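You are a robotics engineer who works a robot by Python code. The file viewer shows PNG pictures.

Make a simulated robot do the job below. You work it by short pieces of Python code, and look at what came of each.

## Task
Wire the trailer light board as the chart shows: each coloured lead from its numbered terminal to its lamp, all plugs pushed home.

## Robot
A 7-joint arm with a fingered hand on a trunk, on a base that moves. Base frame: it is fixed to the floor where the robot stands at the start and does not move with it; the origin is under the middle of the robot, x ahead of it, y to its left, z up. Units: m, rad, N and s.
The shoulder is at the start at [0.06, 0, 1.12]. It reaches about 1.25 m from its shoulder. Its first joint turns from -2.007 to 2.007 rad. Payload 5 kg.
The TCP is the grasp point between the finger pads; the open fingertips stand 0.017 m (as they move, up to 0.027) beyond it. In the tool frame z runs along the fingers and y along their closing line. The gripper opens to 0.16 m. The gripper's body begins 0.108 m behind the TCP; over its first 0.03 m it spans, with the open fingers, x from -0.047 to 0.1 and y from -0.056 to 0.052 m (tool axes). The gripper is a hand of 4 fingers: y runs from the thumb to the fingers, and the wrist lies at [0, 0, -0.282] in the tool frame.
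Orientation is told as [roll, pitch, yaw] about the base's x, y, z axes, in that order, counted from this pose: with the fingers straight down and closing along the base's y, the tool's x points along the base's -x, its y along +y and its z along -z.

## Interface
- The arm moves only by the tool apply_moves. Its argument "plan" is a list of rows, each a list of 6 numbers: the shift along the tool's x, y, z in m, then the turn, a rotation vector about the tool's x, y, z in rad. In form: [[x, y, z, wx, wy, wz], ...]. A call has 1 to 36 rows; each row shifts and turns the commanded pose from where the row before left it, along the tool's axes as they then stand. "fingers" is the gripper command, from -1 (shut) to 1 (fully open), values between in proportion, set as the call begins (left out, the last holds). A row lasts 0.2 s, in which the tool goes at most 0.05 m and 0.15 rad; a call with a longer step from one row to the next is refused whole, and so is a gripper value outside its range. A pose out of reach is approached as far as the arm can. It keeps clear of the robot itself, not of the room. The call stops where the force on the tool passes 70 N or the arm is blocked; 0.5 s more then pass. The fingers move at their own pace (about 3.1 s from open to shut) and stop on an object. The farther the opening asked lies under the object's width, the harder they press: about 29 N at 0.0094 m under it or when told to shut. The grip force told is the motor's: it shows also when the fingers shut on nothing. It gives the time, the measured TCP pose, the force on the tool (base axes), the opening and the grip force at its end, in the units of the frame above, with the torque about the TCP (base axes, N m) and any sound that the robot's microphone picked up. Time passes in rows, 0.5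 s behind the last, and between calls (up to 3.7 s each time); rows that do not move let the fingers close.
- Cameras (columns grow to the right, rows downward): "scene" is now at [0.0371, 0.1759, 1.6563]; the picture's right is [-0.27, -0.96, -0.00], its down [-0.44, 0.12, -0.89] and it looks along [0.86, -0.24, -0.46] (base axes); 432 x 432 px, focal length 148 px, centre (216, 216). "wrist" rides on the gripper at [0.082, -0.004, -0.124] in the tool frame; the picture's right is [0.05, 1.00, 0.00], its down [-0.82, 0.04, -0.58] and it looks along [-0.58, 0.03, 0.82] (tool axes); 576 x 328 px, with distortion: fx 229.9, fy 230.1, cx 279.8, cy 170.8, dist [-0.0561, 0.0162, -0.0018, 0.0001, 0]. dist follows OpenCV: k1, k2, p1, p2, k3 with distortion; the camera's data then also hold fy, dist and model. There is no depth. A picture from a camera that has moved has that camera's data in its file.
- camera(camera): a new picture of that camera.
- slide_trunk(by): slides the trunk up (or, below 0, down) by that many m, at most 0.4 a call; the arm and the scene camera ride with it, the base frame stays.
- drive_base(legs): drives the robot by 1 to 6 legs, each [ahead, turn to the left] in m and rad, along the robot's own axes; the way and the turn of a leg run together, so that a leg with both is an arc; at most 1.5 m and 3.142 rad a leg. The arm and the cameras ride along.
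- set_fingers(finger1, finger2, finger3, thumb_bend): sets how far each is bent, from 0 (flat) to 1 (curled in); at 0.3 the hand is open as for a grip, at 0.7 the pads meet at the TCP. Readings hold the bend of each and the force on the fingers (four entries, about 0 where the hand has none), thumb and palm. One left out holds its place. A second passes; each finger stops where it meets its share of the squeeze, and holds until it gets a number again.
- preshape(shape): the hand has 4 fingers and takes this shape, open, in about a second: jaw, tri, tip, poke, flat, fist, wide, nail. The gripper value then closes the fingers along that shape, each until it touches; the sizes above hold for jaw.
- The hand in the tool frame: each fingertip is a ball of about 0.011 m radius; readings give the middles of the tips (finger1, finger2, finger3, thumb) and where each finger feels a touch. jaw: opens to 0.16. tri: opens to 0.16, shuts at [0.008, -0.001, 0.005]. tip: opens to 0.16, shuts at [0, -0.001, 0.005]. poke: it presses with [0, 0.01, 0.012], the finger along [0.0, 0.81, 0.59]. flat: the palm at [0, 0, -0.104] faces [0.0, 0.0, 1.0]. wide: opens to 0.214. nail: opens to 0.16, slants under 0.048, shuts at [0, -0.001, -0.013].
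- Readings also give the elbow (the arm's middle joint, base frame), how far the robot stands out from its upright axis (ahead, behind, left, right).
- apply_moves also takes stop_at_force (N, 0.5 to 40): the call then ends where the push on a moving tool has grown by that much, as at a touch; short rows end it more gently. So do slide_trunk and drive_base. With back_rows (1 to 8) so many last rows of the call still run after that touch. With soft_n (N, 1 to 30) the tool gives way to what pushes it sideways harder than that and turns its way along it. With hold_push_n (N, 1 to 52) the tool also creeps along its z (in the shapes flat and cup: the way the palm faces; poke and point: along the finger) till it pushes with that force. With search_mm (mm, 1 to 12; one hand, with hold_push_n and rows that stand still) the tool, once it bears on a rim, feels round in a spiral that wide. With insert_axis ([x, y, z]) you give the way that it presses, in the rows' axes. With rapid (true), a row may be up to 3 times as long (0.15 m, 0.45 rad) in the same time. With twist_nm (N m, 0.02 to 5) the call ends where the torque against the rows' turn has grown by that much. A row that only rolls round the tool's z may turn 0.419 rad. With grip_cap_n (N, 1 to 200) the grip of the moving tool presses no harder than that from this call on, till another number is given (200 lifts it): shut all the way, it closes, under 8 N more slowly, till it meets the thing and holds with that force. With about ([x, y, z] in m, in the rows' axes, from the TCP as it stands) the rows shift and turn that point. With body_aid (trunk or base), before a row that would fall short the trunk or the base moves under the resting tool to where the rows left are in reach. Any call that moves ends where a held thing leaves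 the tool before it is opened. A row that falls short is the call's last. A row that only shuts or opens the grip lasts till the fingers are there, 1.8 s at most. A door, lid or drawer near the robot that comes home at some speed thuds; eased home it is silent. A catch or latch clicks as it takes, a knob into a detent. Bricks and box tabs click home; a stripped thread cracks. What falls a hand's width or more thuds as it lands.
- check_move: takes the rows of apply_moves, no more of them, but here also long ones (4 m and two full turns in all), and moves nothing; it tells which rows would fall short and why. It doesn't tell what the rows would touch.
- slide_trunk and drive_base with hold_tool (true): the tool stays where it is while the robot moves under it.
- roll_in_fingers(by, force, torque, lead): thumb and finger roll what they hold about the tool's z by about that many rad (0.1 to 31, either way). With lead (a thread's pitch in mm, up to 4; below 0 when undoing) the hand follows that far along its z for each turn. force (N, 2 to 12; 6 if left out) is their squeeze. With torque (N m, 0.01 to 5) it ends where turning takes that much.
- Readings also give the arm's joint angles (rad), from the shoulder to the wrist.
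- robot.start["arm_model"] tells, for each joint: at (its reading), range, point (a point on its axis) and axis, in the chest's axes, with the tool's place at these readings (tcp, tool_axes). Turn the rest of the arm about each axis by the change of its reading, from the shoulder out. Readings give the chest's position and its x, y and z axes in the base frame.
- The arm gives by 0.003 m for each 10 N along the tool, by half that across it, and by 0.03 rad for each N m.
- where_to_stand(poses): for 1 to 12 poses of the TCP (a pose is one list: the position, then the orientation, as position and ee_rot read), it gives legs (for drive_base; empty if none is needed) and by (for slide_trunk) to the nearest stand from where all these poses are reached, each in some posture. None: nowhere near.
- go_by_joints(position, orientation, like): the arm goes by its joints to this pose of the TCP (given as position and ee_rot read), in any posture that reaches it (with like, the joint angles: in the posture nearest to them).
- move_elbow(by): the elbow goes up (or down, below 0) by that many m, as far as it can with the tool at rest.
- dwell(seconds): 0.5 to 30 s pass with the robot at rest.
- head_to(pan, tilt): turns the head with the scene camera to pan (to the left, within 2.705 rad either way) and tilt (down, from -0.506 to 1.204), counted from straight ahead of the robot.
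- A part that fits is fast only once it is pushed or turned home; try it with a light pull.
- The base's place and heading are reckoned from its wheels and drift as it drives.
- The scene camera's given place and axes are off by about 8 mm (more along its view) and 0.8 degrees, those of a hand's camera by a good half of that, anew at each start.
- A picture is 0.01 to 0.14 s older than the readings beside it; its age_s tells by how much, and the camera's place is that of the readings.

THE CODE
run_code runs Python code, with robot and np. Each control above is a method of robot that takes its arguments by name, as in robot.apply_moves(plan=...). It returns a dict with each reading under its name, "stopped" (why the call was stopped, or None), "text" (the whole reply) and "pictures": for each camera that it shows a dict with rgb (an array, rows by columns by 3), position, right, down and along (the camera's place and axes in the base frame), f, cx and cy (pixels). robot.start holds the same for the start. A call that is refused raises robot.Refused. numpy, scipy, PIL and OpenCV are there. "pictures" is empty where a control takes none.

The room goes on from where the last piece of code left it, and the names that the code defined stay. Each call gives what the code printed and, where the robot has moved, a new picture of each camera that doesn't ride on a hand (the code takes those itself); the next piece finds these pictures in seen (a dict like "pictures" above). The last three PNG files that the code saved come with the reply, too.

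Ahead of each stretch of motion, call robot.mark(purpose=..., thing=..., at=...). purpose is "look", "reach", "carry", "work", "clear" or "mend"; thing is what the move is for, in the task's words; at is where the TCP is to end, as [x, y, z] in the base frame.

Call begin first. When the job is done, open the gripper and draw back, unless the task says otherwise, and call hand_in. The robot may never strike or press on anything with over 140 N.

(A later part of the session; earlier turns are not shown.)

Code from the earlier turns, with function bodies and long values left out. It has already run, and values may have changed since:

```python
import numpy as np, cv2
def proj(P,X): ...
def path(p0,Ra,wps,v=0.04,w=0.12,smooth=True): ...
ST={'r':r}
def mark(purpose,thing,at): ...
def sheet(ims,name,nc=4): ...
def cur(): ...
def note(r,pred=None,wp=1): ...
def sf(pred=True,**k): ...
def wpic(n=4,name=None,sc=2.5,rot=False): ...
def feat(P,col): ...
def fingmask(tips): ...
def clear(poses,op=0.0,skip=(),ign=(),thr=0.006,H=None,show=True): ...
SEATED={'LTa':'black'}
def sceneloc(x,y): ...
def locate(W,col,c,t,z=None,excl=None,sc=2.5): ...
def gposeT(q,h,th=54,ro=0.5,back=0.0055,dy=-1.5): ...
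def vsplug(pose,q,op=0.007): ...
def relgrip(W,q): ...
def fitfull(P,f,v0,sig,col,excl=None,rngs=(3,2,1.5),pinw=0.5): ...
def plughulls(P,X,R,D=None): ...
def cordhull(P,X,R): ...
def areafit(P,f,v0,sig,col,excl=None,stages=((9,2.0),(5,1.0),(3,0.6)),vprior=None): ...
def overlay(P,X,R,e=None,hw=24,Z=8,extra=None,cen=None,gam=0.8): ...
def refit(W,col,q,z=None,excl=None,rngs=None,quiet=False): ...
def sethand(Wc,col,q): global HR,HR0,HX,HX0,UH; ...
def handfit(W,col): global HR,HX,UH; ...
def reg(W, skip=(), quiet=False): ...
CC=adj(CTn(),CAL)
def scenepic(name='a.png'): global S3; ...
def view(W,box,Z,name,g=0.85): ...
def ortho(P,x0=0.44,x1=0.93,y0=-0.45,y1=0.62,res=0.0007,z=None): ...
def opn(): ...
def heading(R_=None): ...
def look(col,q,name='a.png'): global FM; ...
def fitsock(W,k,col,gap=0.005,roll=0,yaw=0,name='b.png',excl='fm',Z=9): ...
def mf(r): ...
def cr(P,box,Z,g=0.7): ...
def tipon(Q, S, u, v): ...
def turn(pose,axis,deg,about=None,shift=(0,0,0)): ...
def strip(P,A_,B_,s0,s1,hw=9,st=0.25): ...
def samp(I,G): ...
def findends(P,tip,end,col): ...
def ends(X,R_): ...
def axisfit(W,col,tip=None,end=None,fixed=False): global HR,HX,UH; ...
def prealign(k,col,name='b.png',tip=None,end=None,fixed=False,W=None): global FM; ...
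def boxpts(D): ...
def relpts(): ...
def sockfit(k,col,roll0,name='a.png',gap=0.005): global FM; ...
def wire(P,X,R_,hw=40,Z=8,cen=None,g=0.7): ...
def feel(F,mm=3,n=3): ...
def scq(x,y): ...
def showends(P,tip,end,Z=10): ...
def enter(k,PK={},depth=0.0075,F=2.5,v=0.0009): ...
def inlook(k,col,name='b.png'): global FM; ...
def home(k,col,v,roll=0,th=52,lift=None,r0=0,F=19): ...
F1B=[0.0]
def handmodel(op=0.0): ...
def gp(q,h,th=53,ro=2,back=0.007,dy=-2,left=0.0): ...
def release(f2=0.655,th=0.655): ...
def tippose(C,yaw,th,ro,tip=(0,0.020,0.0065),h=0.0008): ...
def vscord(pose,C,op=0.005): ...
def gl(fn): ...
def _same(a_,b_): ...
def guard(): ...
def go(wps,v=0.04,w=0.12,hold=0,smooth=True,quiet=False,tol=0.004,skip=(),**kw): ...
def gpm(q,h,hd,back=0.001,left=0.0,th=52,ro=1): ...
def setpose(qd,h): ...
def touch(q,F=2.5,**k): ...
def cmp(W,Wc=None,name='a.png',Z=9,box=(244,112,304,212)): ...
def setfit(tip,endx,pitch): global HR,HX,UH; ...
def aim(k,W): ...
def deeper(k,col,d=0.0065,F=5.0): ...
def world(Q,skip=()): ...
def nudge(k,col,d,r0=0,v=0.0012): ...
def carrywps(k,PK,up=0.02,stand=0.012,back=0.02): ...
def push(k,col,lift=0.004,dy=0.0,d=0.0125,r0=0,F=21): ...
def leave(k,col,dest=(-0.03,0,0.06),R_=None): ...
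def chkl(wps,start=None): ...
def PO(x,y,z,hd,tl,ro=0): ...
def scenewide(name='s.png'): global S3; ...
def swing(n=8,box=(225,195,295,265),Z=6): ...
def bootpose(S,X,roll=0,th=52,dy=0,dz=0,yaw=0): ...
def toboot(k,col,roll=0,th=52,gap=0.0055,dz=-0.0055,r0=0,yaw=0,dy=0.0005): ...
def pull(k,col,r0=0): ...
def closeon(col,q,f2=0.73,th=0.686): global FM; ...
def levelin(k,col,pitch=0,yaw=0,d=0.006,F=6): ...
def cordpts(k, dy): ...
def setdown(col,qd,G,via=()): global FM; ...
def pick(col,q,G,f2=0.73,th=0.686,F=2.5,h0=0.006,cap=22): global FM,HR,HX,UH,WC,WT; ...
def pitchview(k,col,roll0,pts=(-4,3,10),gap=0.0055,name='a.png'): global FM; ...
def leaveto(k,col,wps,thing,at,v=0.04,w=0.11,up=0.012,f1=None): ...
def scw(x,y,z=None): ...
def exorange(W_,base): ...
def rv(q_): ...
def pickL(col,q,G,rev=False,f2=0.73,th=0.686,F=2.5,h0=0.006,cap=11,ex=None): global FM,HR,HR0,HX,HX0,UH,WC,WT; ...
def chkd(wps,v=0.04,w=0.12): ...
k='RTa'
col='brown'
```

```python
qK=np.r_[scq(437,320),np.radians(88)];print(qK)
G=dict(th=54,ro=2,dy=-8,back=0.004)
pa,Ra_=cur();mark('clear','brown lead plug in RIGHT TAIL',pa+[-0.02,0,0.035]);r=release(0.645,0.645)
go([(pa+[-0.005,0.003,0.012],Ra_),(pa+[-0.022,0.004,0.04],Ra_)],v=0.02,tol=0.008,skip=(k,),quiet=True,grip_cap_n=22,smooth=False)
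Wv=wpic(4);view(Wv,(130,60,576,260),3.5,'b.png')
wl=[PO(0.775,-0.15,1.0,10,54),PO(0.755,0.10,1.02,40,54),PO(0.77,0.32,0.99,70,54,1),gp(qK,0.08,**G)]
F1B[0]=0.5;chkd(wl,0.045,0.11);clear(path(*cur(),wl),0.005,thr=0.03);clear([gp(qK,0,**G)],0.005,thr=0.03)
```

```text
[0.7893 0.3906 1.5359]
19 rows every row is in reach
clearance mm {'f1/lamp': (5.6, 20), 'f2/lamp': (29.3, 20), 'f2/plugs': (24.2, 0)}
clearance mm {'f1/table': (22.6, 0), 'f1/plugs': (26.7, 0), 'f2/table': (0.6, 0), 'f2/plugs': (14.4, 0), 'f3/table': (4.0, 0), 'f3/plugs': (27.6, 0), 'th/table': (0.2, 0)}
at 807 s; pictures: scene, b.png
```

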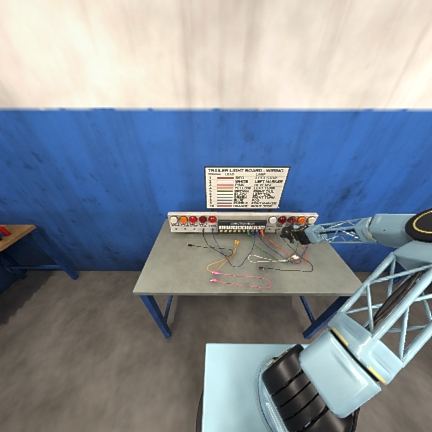

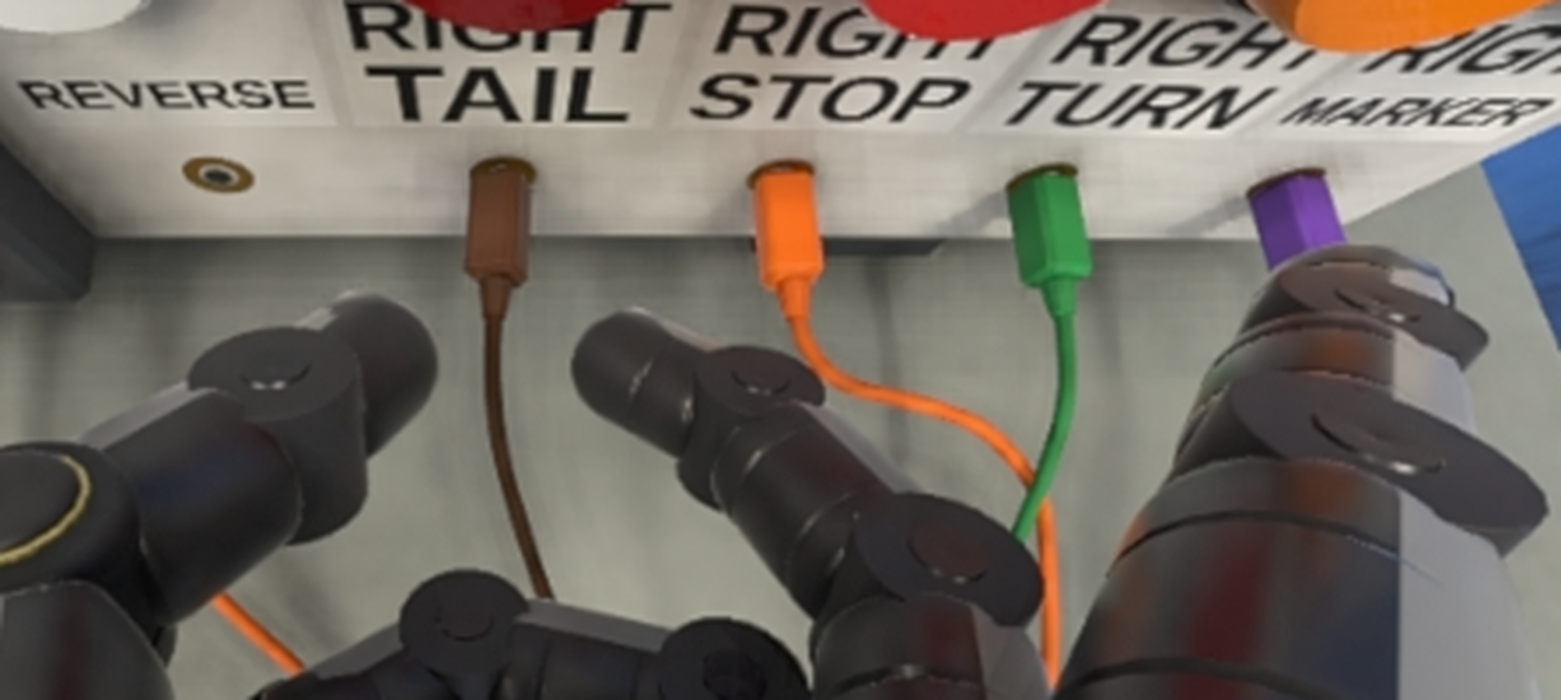

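```python
mark('reach','black lead plug',gp(qK,0,**G)[0])
r=robot.set_fingers(finger1=0.52);note(r,cur(),3);F1B[0]=0.5
wl=[PO(0.775,-0.15,1.0,10,54),PO(0.745,0.10,1.02,38,54),PO(0.735,0.25,1.0,58,54,1)]
r=go(wl,v=0.045,w=0.11);print(r['bend'])
if r['bend'][0]>0.47:
    wl=[PO(0.755,0.345,0.96,74,54,1),gp(qK,0.055,left=0.015,**G)];clear(path(*cur(),wl),0.005,thr=0.03);r=go(wl,v=0.03,w=0.11)
W=wpic(4,'w.png')
```

```text
t 811.8 p [0.7356 0.2501 1.0003] F [ 0.   0.  -0.1] gap 0.0626 grip 0.1 ff [0.1, 0.0, 0.0, 0.0, 0.1, 0.0] q [0.787, 0.885, 1.171, 2.129, 0.075, -0.009, 0.436] stop None ["joints allow a turn about the tool's z of: [4.189, -5.061]", 'stops so far: 1, the hardest at 83 N']
  est [0.735  0.2498 1.0002] err [0.0006 0.0001 0.0003] 0.0037
[0.52, 0.64, 1.0, 0.64]
clearance mm {'f1/lamp': (21.7, 6)}
t 813.9 p [0.7736 0.3837 0.9135] F [-0.3  0.4  0. ] gap 0.0627 grip 0.0 ff [0.0, 0.0, 0.0, 0.0, 0.1, 0.1] q [0.475, 1.166, 1.073, 1.756, -0.056, 0.302, 0.271] stop None ["joints allow a turn about the tool's z of: [3.665, -4.189]", 'stops so far: 1, the hardest at 83 N']
  est [0.7748 0.383  0.9128] err [-0.0019  0.0014  0.0013] 0.0035
at 814 s; pictures: scene, w.png
```

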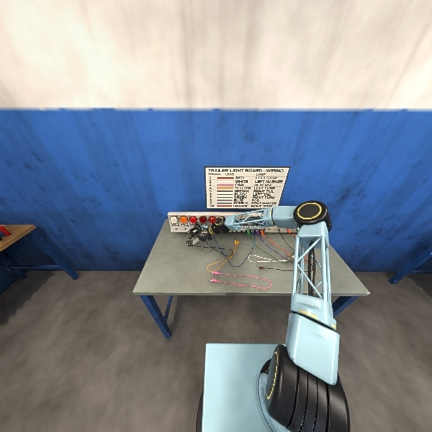

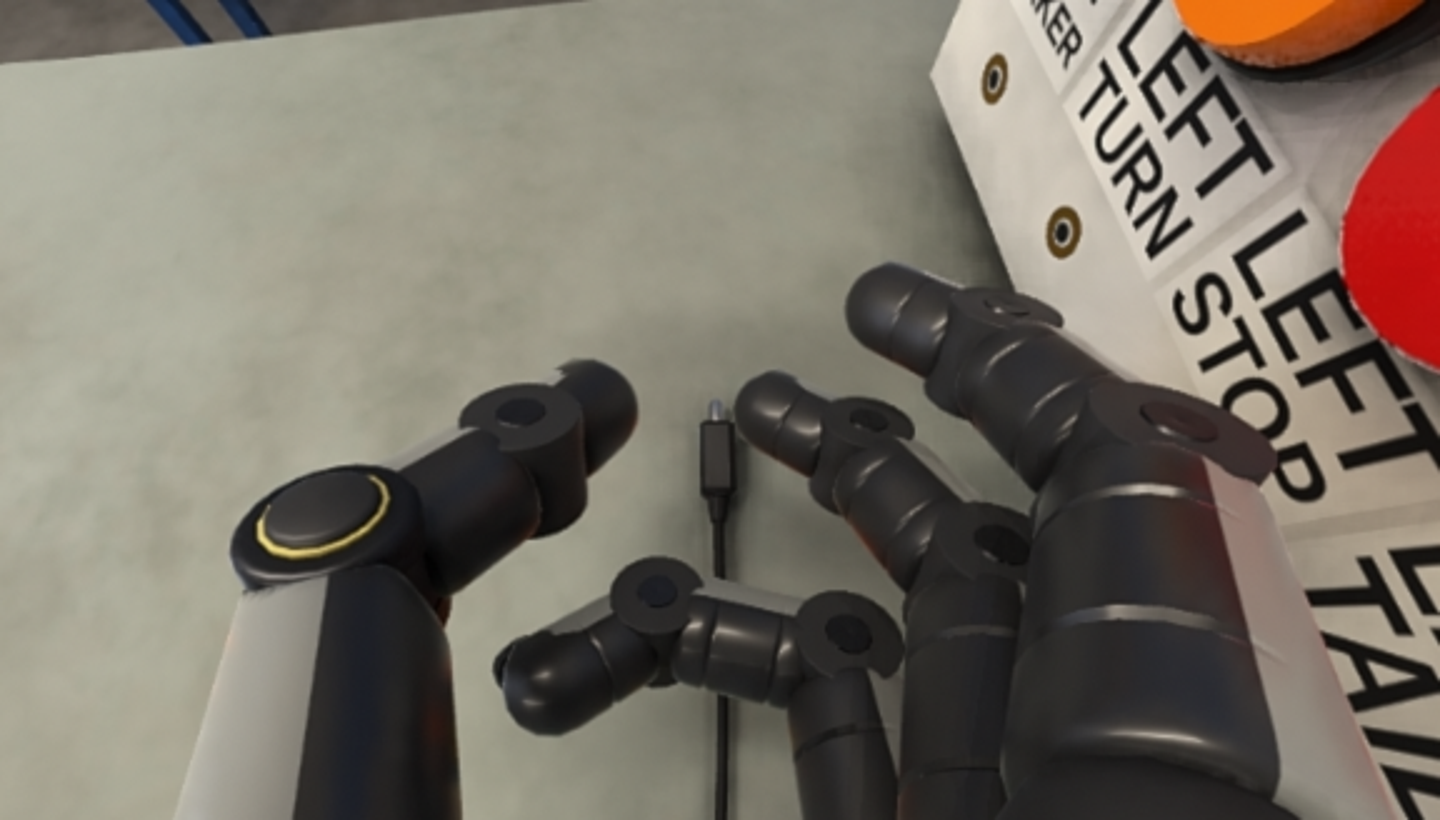

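```python
FM=fingmask(ST['r']['fingertips']);q,im=locate(W,'black',(717,458),(715,400),excl=FM);sheet([im],'b.png');relgrip(W,q)
G=dict(th=52.5,ro=2,dy=-6,back=0.004)
clear([gp(q,0,**G)],0.005,thr=0.03);print(vsplug(gp(q,0,**G),q,0.009))
```

```text
black [0.7883 0.39  ] 82.2 rms 0.19 dil 2.4
pinch: ahead, left, above table mm [-4.2 13.8 69.2] hand yaw -2.3
clearance mm {'f1/table': (21.9, 0), 'f1/plugs': (26.8, 0), 'f2/table': (0.4, 0), 'f2/plugs': (18.9, 0), 'f3/table': (5.4, 0), 'th/table': (0.0, 0)}
{'f2': 7.2, 'th': 5.9}
at 814 s; pictures: b.png
```

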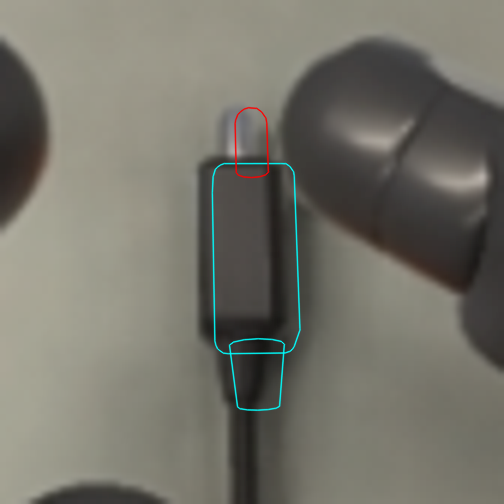

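```python
I=W['rgb'].astype(int); print(I[183,274:302].tolist())
```

```text
[[121, 120, 106], [117, 115, 101], [113, 111, 98], [110, 109, 97], [110, 109, 97], [103, 102, 93], [47, 46, 41], [43, 42, 39], [58, 55, 52], [62, 59, 55], [61, 58, 54], [60, 57, 53], [60, 57, 54], [60, 57, 53], [59, 55, 53], [59, 56, 53], [59, 56, 53], [50, 47, 44], [25, 22, 20], [24, 21, 19], [37, 36, 33], [45, 44, 40], [48, 47, 42], [50, 49, 44], [55, 55, 48], [67, 66, 58], [77, 77, 68], [87, 87, 77]]
at 814 s; pictures: none, as the robot has not moved
```

```python
_feat0=feat
BLK=['table']
def feat(P,col):
    if col=='black' and BLK[0]=='table':
        if 'g_bk2' not in P:
            im=P['rgb'].astype(float);l_=im.mean(2);P['g_bk2']=-(im[...,1]-(im[...,0]+im[...,2])/2)/(l_+5)*1000
        return P['g_bk2']
    return _feat0(P,col)
q,im=locate(W,'black',(717,458),(715,400),excl=FM);f_=feat(W,'black');sheet([im,np.repeat(cv2.resize(np.clip((f_[141:225,245:329]+70)*3,0,255).astype(np.uint8),(504,504),interpolation=cv2.INTER_NEAREST)[...,None],3,2)],'b.png');relgrip(W,q)
```

```text
black [0.7881 0.3959] 78.2 rms 0.24 dil 0.04
pinch: ahead, left, above table mm [-10.8  12.1  69.2] hand yaw 1.7
at 814 s; pictures: b.png
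```

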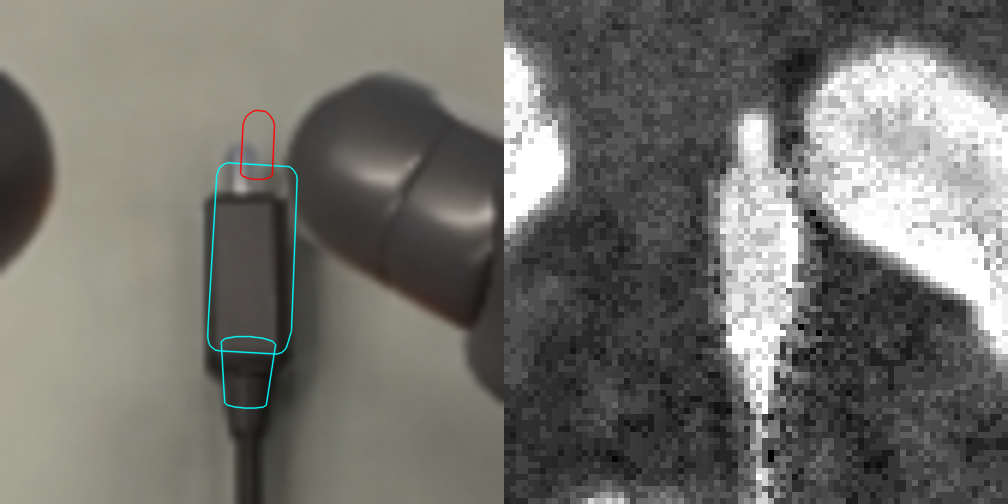

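```python
def feat(P,col):
    if col=='black' and BLK[0]=='table':
        if 'g_bk3' not in P:
            im=P['rgb'].astype(float);l_=im.mean(2);c_=np.clip(-(im[...,1]-(im[...,0]+im[...,2])/2)/(l_+5)*1000+55,0,55)
            P['g_bk3']=c_*np.clip((105-l_)/20,0,1)
        return P['g_bk3']
    return _feat0(P,col)
def fingmask(tips):
    c1=proj(CC,tips[1])[0];c2=proj(CC,tips[3])[0]
    cs=[(c1+np.array([s_*9.,s_*4.5]),0.0112) for s_ in(0,1,2,3)]+[(c2+np.array([-s_*9.,s_*7.]),0.0132) for s_ in(0,1,2,3)]
    def f(pts):
        m=np.zeros(len(pts),bool)
        for c,rad in cs:m|=np.linalg.norm(pts-c,axis=1)<rad*230/0.152+2.5
        return m
    return f
FM=fingmask(ST['r']['fingertips']);q,im=locate(W,'black',(717,458),(715,400),excl=FM);f_=feat(W,'black').copy();gx,gy=np.meshgrid(np.arange(576),np.arange(328));f_[FM(np.c_[gx.ravel(),gy.ravel()]).reshape(328,576)]*=0.4
sheet([im,np.repeat(cv2.resize(np.clip(f_[141:225,245:329]*4,0,255).astype(np.uint8),(504,504),interpolation=cv2.INTER_NEAREST)[...,None],3,2)],'b.png');relgrip(W,q)
```

```text
black [0.787  0.3917] 80.9 rms 0.25 dil -0.14
pinch: ahead, left, above table mm [-6.  12.1 69.2] hand yaw -1.0
at 814 s; pictures: b.png
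```

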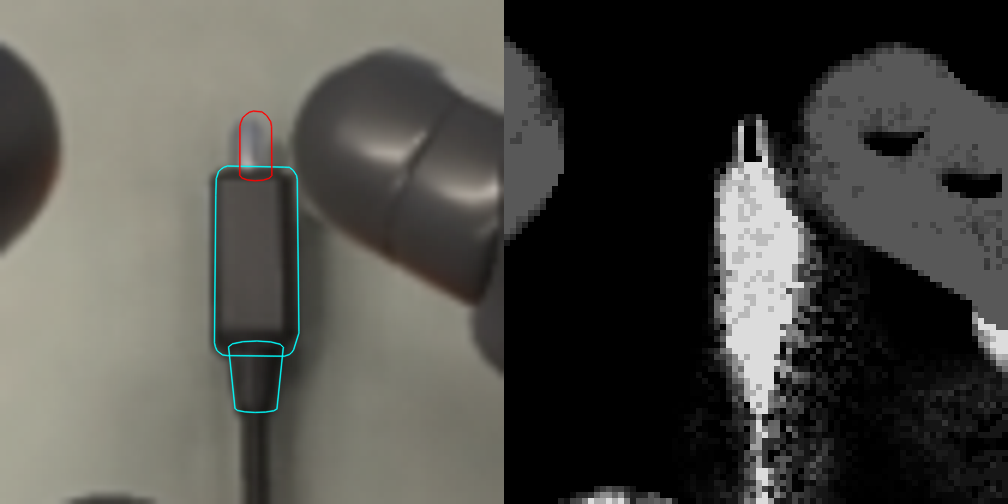

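```python
q[2]=np.radians(82.5)
go([gp(q,0.03,left=0.003,**G)],v=0.014,quiet=True,smooth=False)
q,r=pickL('black',q,G,h0=0.006,cap=12)
```

```text
black [0.7874 0.3905] 81.2 rms 0.33 dil 0.02
pinch: ahead, left, above table mm [-3.5  0.  19.3] hand yaw -4.6
touch 13.1 [0.0, 0.7, 0.0, 0.0, 0.0, 0.1] [-0.2  0.7  0.2]
t 820.5 p [0.7869 0.3824 0.8573] F [-0.8 -0.2  3. ] gap 0.0562 grip 3.6 ff [0.0, 2.5, 0.1, 0.0, 4.2, 0.0] q [0.429, 1.203, 0.998, 1.751, -0.051, 0.194, 0.284] stop None ['mean force: [-0.06, -0.13, 0.96]', 'touch: [-, [-0.0012, 0.0061, 0.0052], -, [-0.0043, -0.0119, 0.0118]]', 'stops so far: 1, the hardest at 83 N']
   [[0.0299, 0.047, 0.0063], [-0.0002, 0.0148, 0.005], [-0.0295, -0.0262, -0.0535], [0.0002, -0.0184, 0.0057]] [0.52, 0.68, 1.0, 0.69]
t 821.5 p [0.787  0.3823 0.8571] F [0.4 0.1 1.8] gap 0.0573 grip 1.9 ff [0.0, 2.3, 0.0, 0.0, 1.9, 0.0] q [0.428, 1.204, 0.997, 1.751, -0.051, 0.192, 0.284] stop None ['mean force: [0.17, 0.07, 1.93]', 'touch: [-, [-0.0012, 0.0049, 0.0039], -, [-0.0003, -0.0089, 0.0056]]', 'stops so far: 1, the hardest at 83 N']
   [[0.0299, 0.047, 0.0063], [-0.0008, 0.0137, 0.0052], [-0.0295, -0.0262, -0.0535], [0.0003, -0.0186, 0.0029]] [0.52, 0.69, 1.0, 0.66]
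t 822.5 p [0.7859 0.3816 0.8595] F [-0.6  0.   2.8] gap 0.0557 grip 5.9 ff [0.0, 5.5, 0.0, 0.0, 7.5, 0.0] q [0.429, 1.204, 0.998, 1.751, -0.051, 0.195, 0.284] stop None ['mean force: [0.43, -0.64, 2.41]', 'touch: [-, [-0.001, 0.0057, 0.0062], -, [-0.0018, -0.0101, 0.0097]]', 'stops so far: 1, the hardest at 83 N']
   [[0.0299, 0.047, 0.0063], [0.0006, 0.0138, 0.006], [-0.0295, -0.0262, -0.0535], [-0.001, -0.0172, 0.0053]] [0.52, 0.68, 1.0, 0.69]
black [0.7888 0.3912] 75.8 rms 0.37 dil 0.23
pinch: ahead, left, above table mm [-5.   1.  13.7] hand yaw -0.6
at 822 s; pictures: scene, a.png
```

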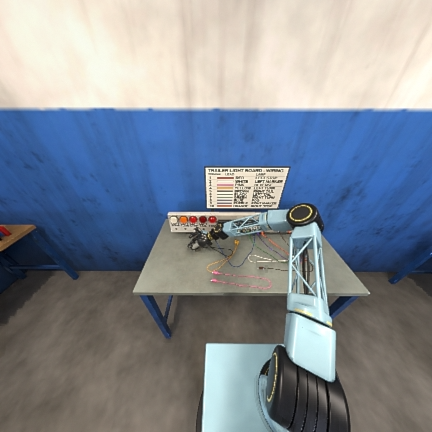

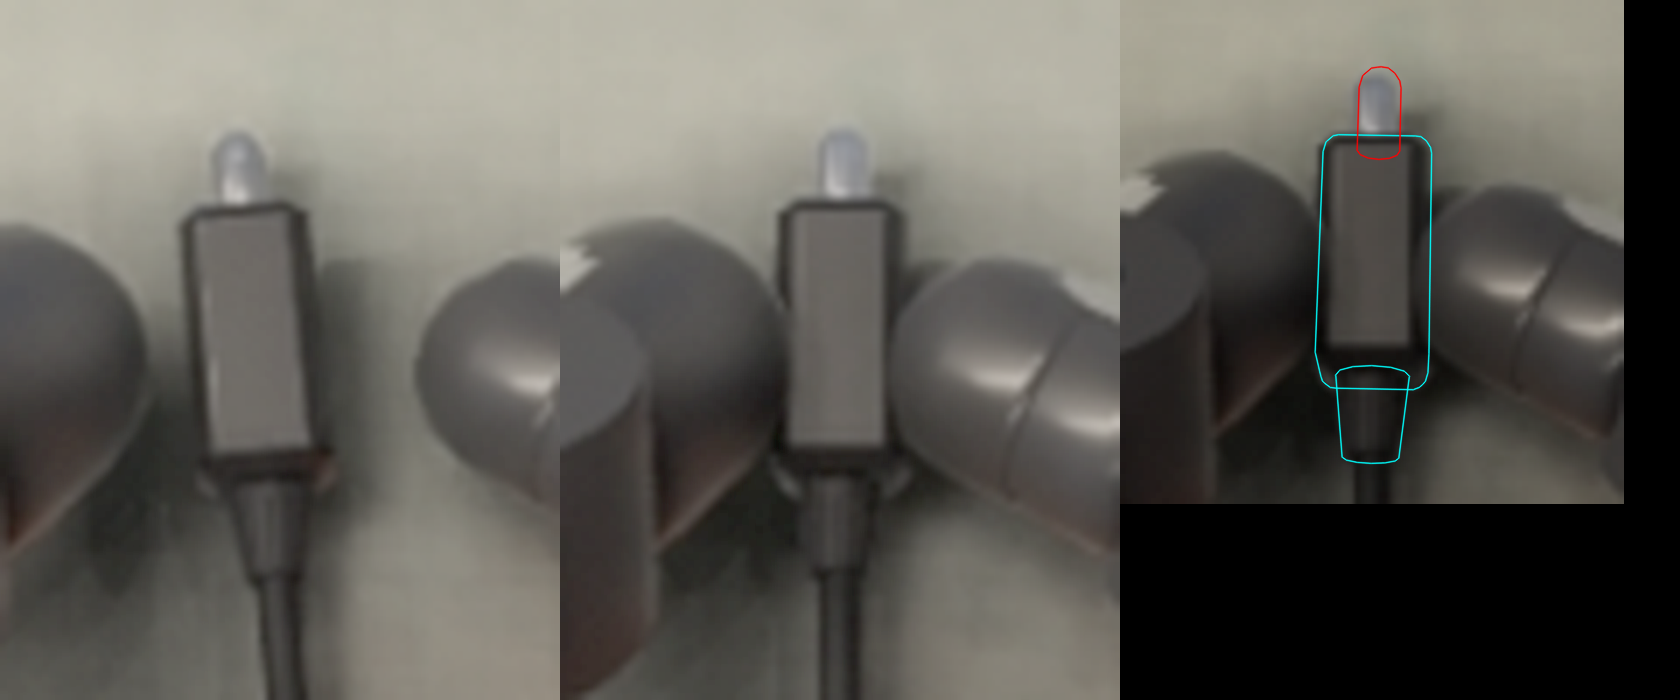

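```python
p_,R_=cur()
wl=[(p_+[-0.002,0.004,0.025],R_),PO(0.755,0.43,0.98,72,57),PO(0.70,0.44,1.14,58,68),PO(0.67,0.38,1.28,42,80),PO(0.665,0.32,1.35,30,86)]
chkd(wl,0.035,0.1);mark('carry','black lead plug',[0.78,0.005,0.86])
r=go(wl[:1],v=0.012,quiet=True);print(r['finger forces'],r['fingertips']);Wa=wpic(1)
if min(r['finger forces'][1],r['finger forces'][4])>2.5:r=go(wl[1:4],v=0.035,w=0.1)
W=wpic(2,'w.png');scenewide();sheet([cr(Wa,(224,102,324,222),6,0.6),cr(W,(224,102,324,222),6,0.6)],'a.png')
```

```text
18 rows every row is in reach
[0.1, 5.5, 0.0, 0.0, 5.3, 0.1] [[0.0299, 0.047, 0.0063], [0.0006, 0.0138, 0.006], [-0.0295, -0.0262, -0.0535], [-0.001, -0.0172, 0.0053]]
t 827.2 p [0.6705 0.3796 1.2804] F [0.8 0.1 0.3] gap 0.0556 grip 4.7 ff [0.1, 5.4, 0.0, 0.0, 5.4, 0.1] q [0.862, 0.628, 1.669, 2.281, 0.335, -0.574, 0.679] stop None ['touch: [-, [-0.0003, 0.0055, 0.0058], -, [-0.0009, -0.007, 0.0073]]', "joints allow a turn about the tool's z of: [3.84, -4.712]", 'stops so far: 1, the hardest at 83 N']
  est [0.6709 0.3795 1.2797] err [ 0.0005 -0.0004  0.0004] 0.0035
at 829 s; pictures: scene, w.png, s.png, a.png
```

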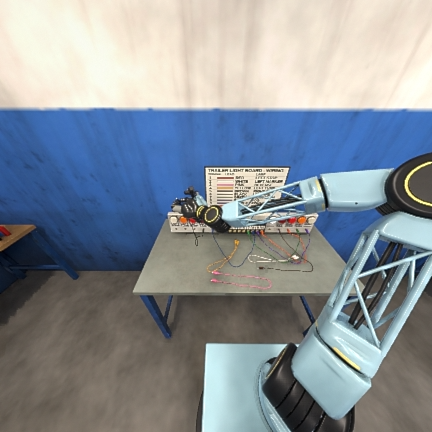

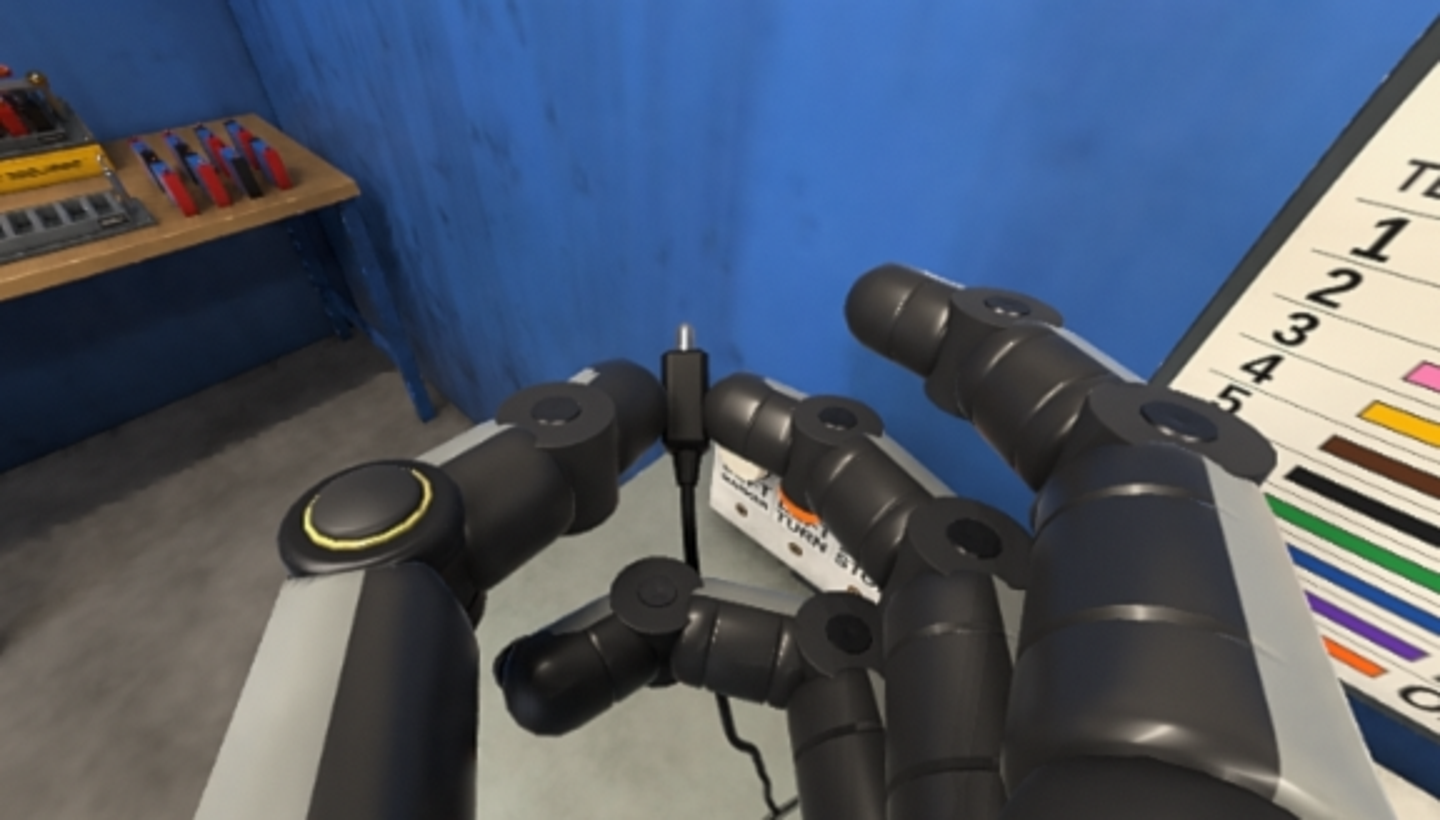

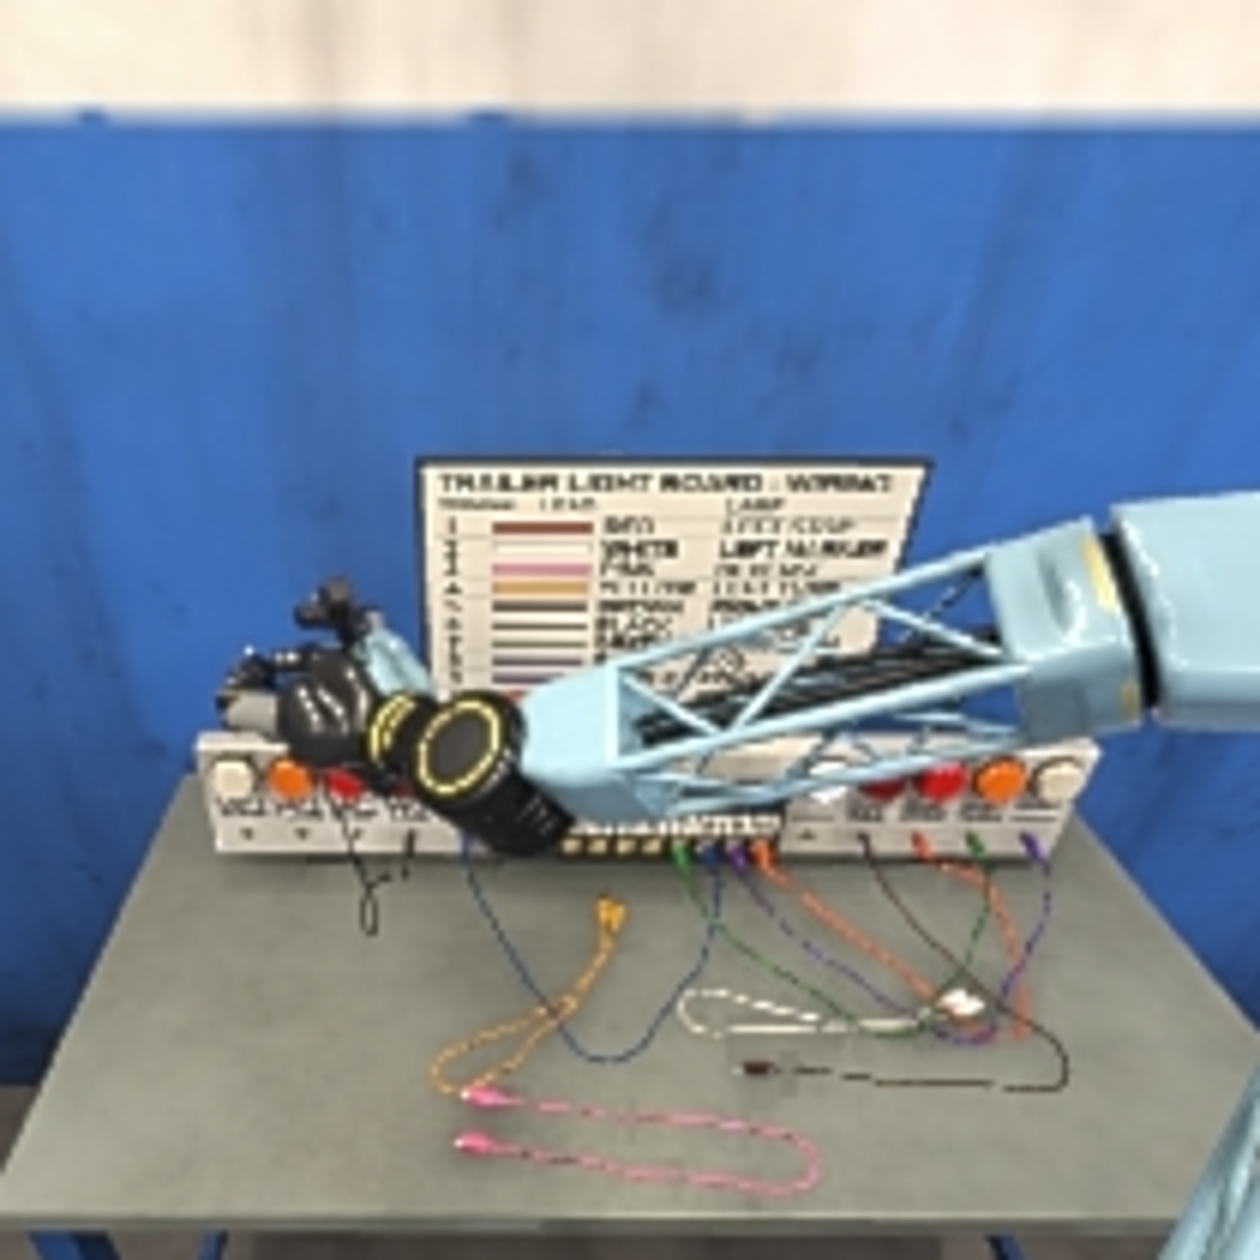

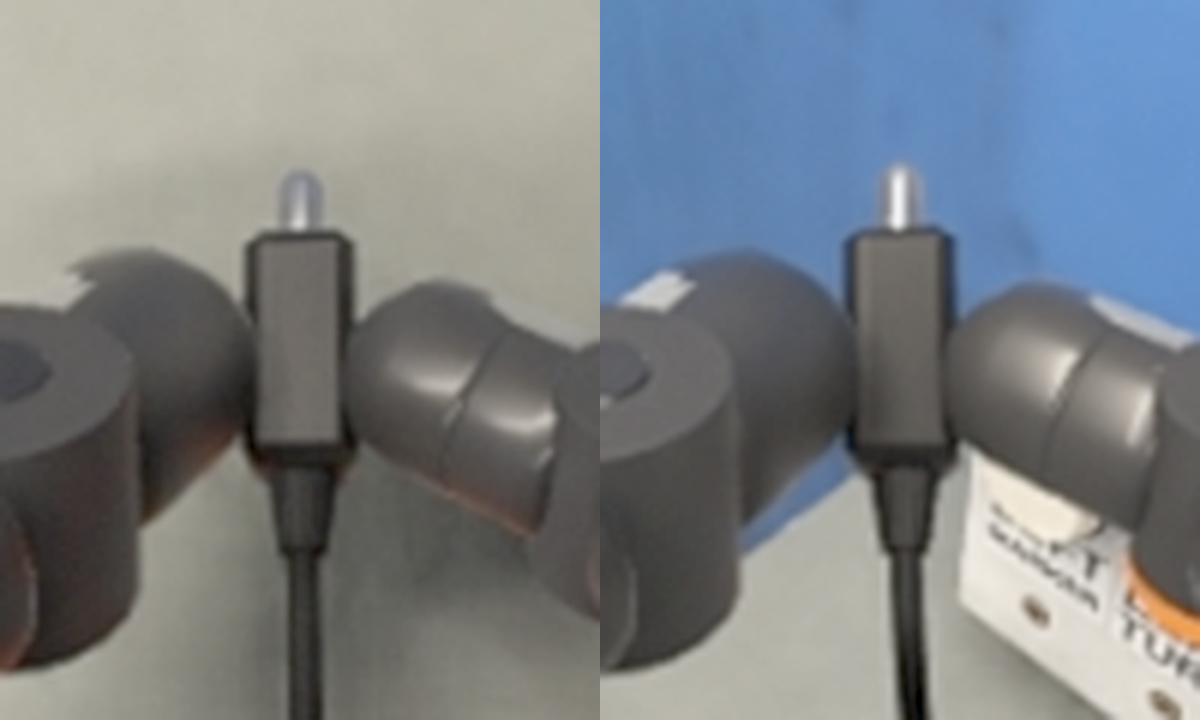

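```python
wl=[PO(0.655,0.33,1.36,32,85),PO(0.645,0.28,1.405,24,88)];chkd(wl,0.02,0.08)
r=go(wl,v=0.02,w=0.08);W=wpic(2,'w.png');scenewide()
```

```text
11 rows every row is in reach
t 831.8 p [0.6458 0.2789 1.406 ] F [-0.1 -0.3 -0.1] gap 0.0556 grip 5.8 ff [0.0, 5.2, 0.0, 0.0, 5.2, 0.1] q [1.365, 0.503, 2.173, 2.335, 0.667, -0.74, 0.613] stop None ['touch: [-, [-0.0011, 0.0052, 0.0061], -, [-0.0012, -0.0076, 0.007]]', "joints allow a turn about the tool's z of: [3.84, -4.014]", 'stops so far: 1, the hardest at 83 N']
  est [0.6456 0.2793 1.4049] err [ 0.0008 -0.0011  0.001 ] 0.0072
at 832 s; pictures: scene, w.png, s.png
```

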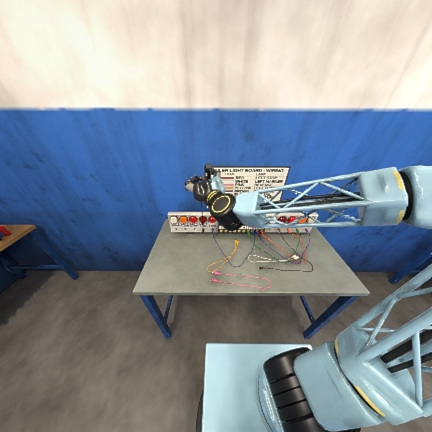

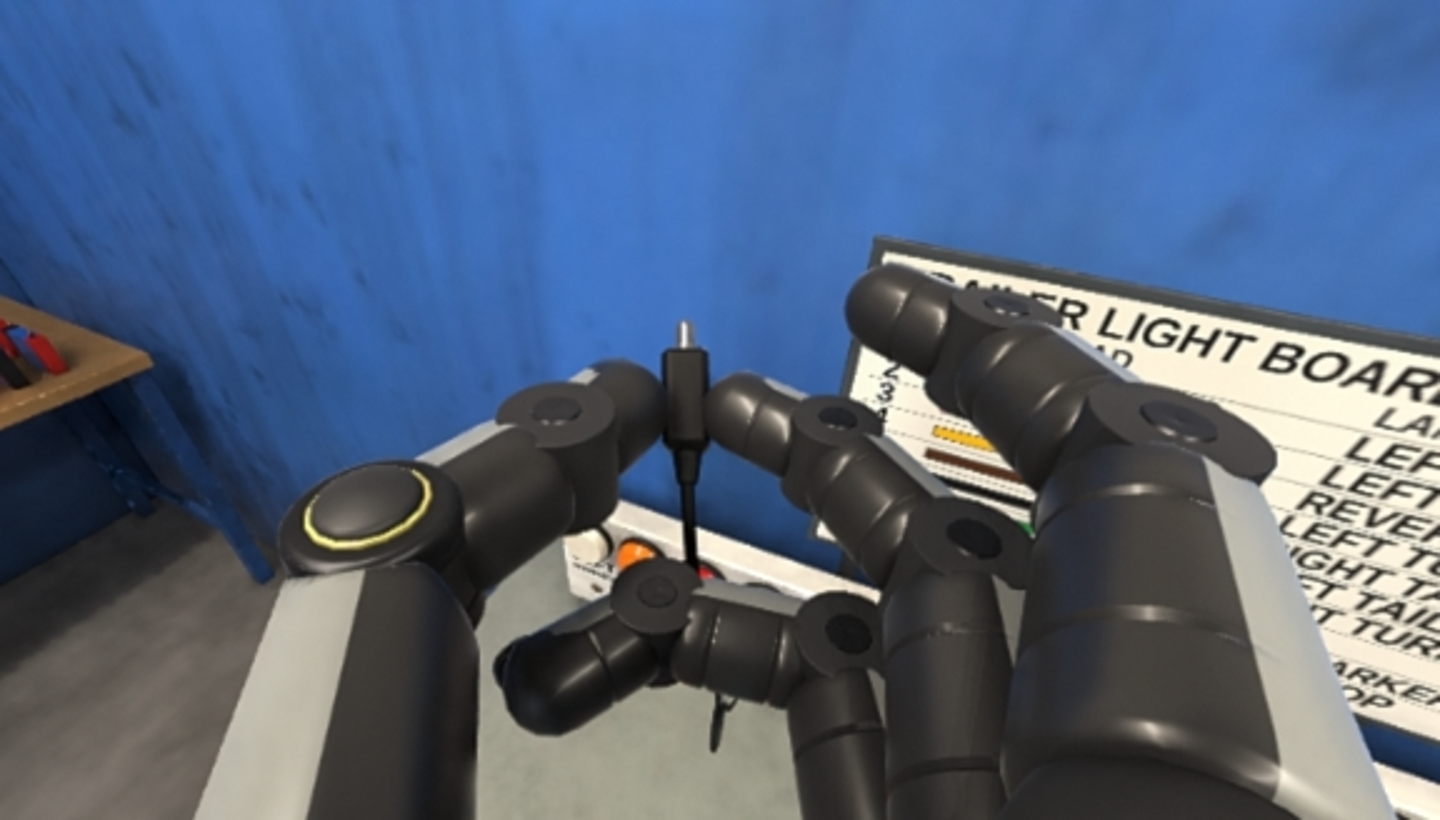

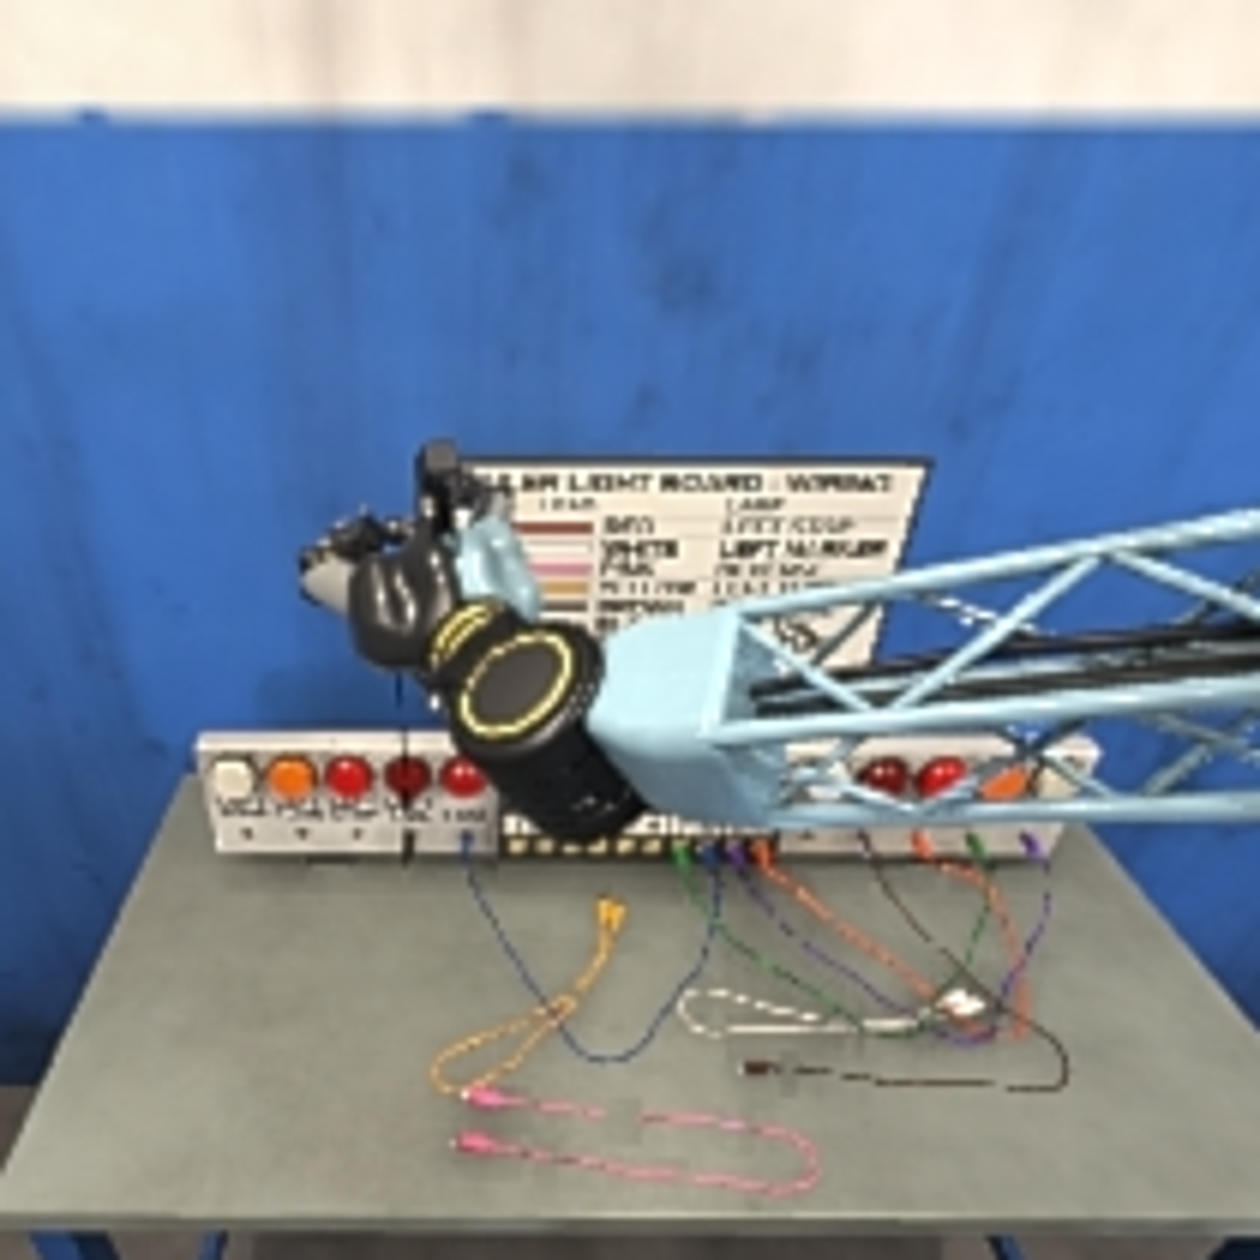

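```python
qd=np.array([0.772,-0.002,np.radians(-2)])
wl=[PO(0.635,0.17,1.30,16,78),PO(0.665,0.07,1.13,8,62),PO(0.69,0.015,0.99,2,54),PO(0.725,0.0,0.91,-2,53),setpose(qd,0.015)]
chkd(wl,0.03,0.1);print(wl[-1][0],heading(wl[-1][1]))
```

```text
24 rows every row is in reach
[ 0.7626 -0.0027  0.872 ] -1.0503798024910884
at 832 s; pictures: scene
```

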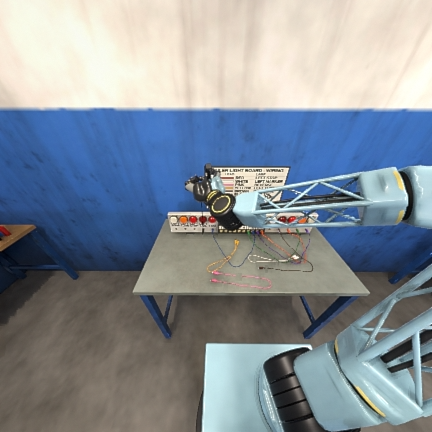

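```python
r=go(wl,v=0.03,w=0.1);W=wpic(3,'w.png');scenepic('s.png');sheet([cr(Wa,(224,102,324,222),6,0.6),cr(W,(224,102,324,222),6,0.6)],'a.png')
```

```text
t 837.7 p [ 0.7622 -0.003   0.8715] F [ 0.2 -0.5 -0.1] gap 0.0556 grip 5.2 ff [0.1, 5.3, 0.0, 0.0, 5.1, 0.1] q [0.86, 1.045, 1.021, 2.318, 0.463, -0.965, 0.567] stop None ['touch: [-, [-0.0002, 0.0064, 0.0056], -, [-0.0013, -0.008, 0.0074]]', "joints allow a turn about the tool's z of: [2.269, -6.283]", 'stops so far: 1, the hardest at 83 N']
  est [ 0.7622 -0.0028  0.8715] err [-0.0004 -0.0003 -0.0005] 0.0064
at 838 s; pictures: scene, w.png, s.png, a.png
```

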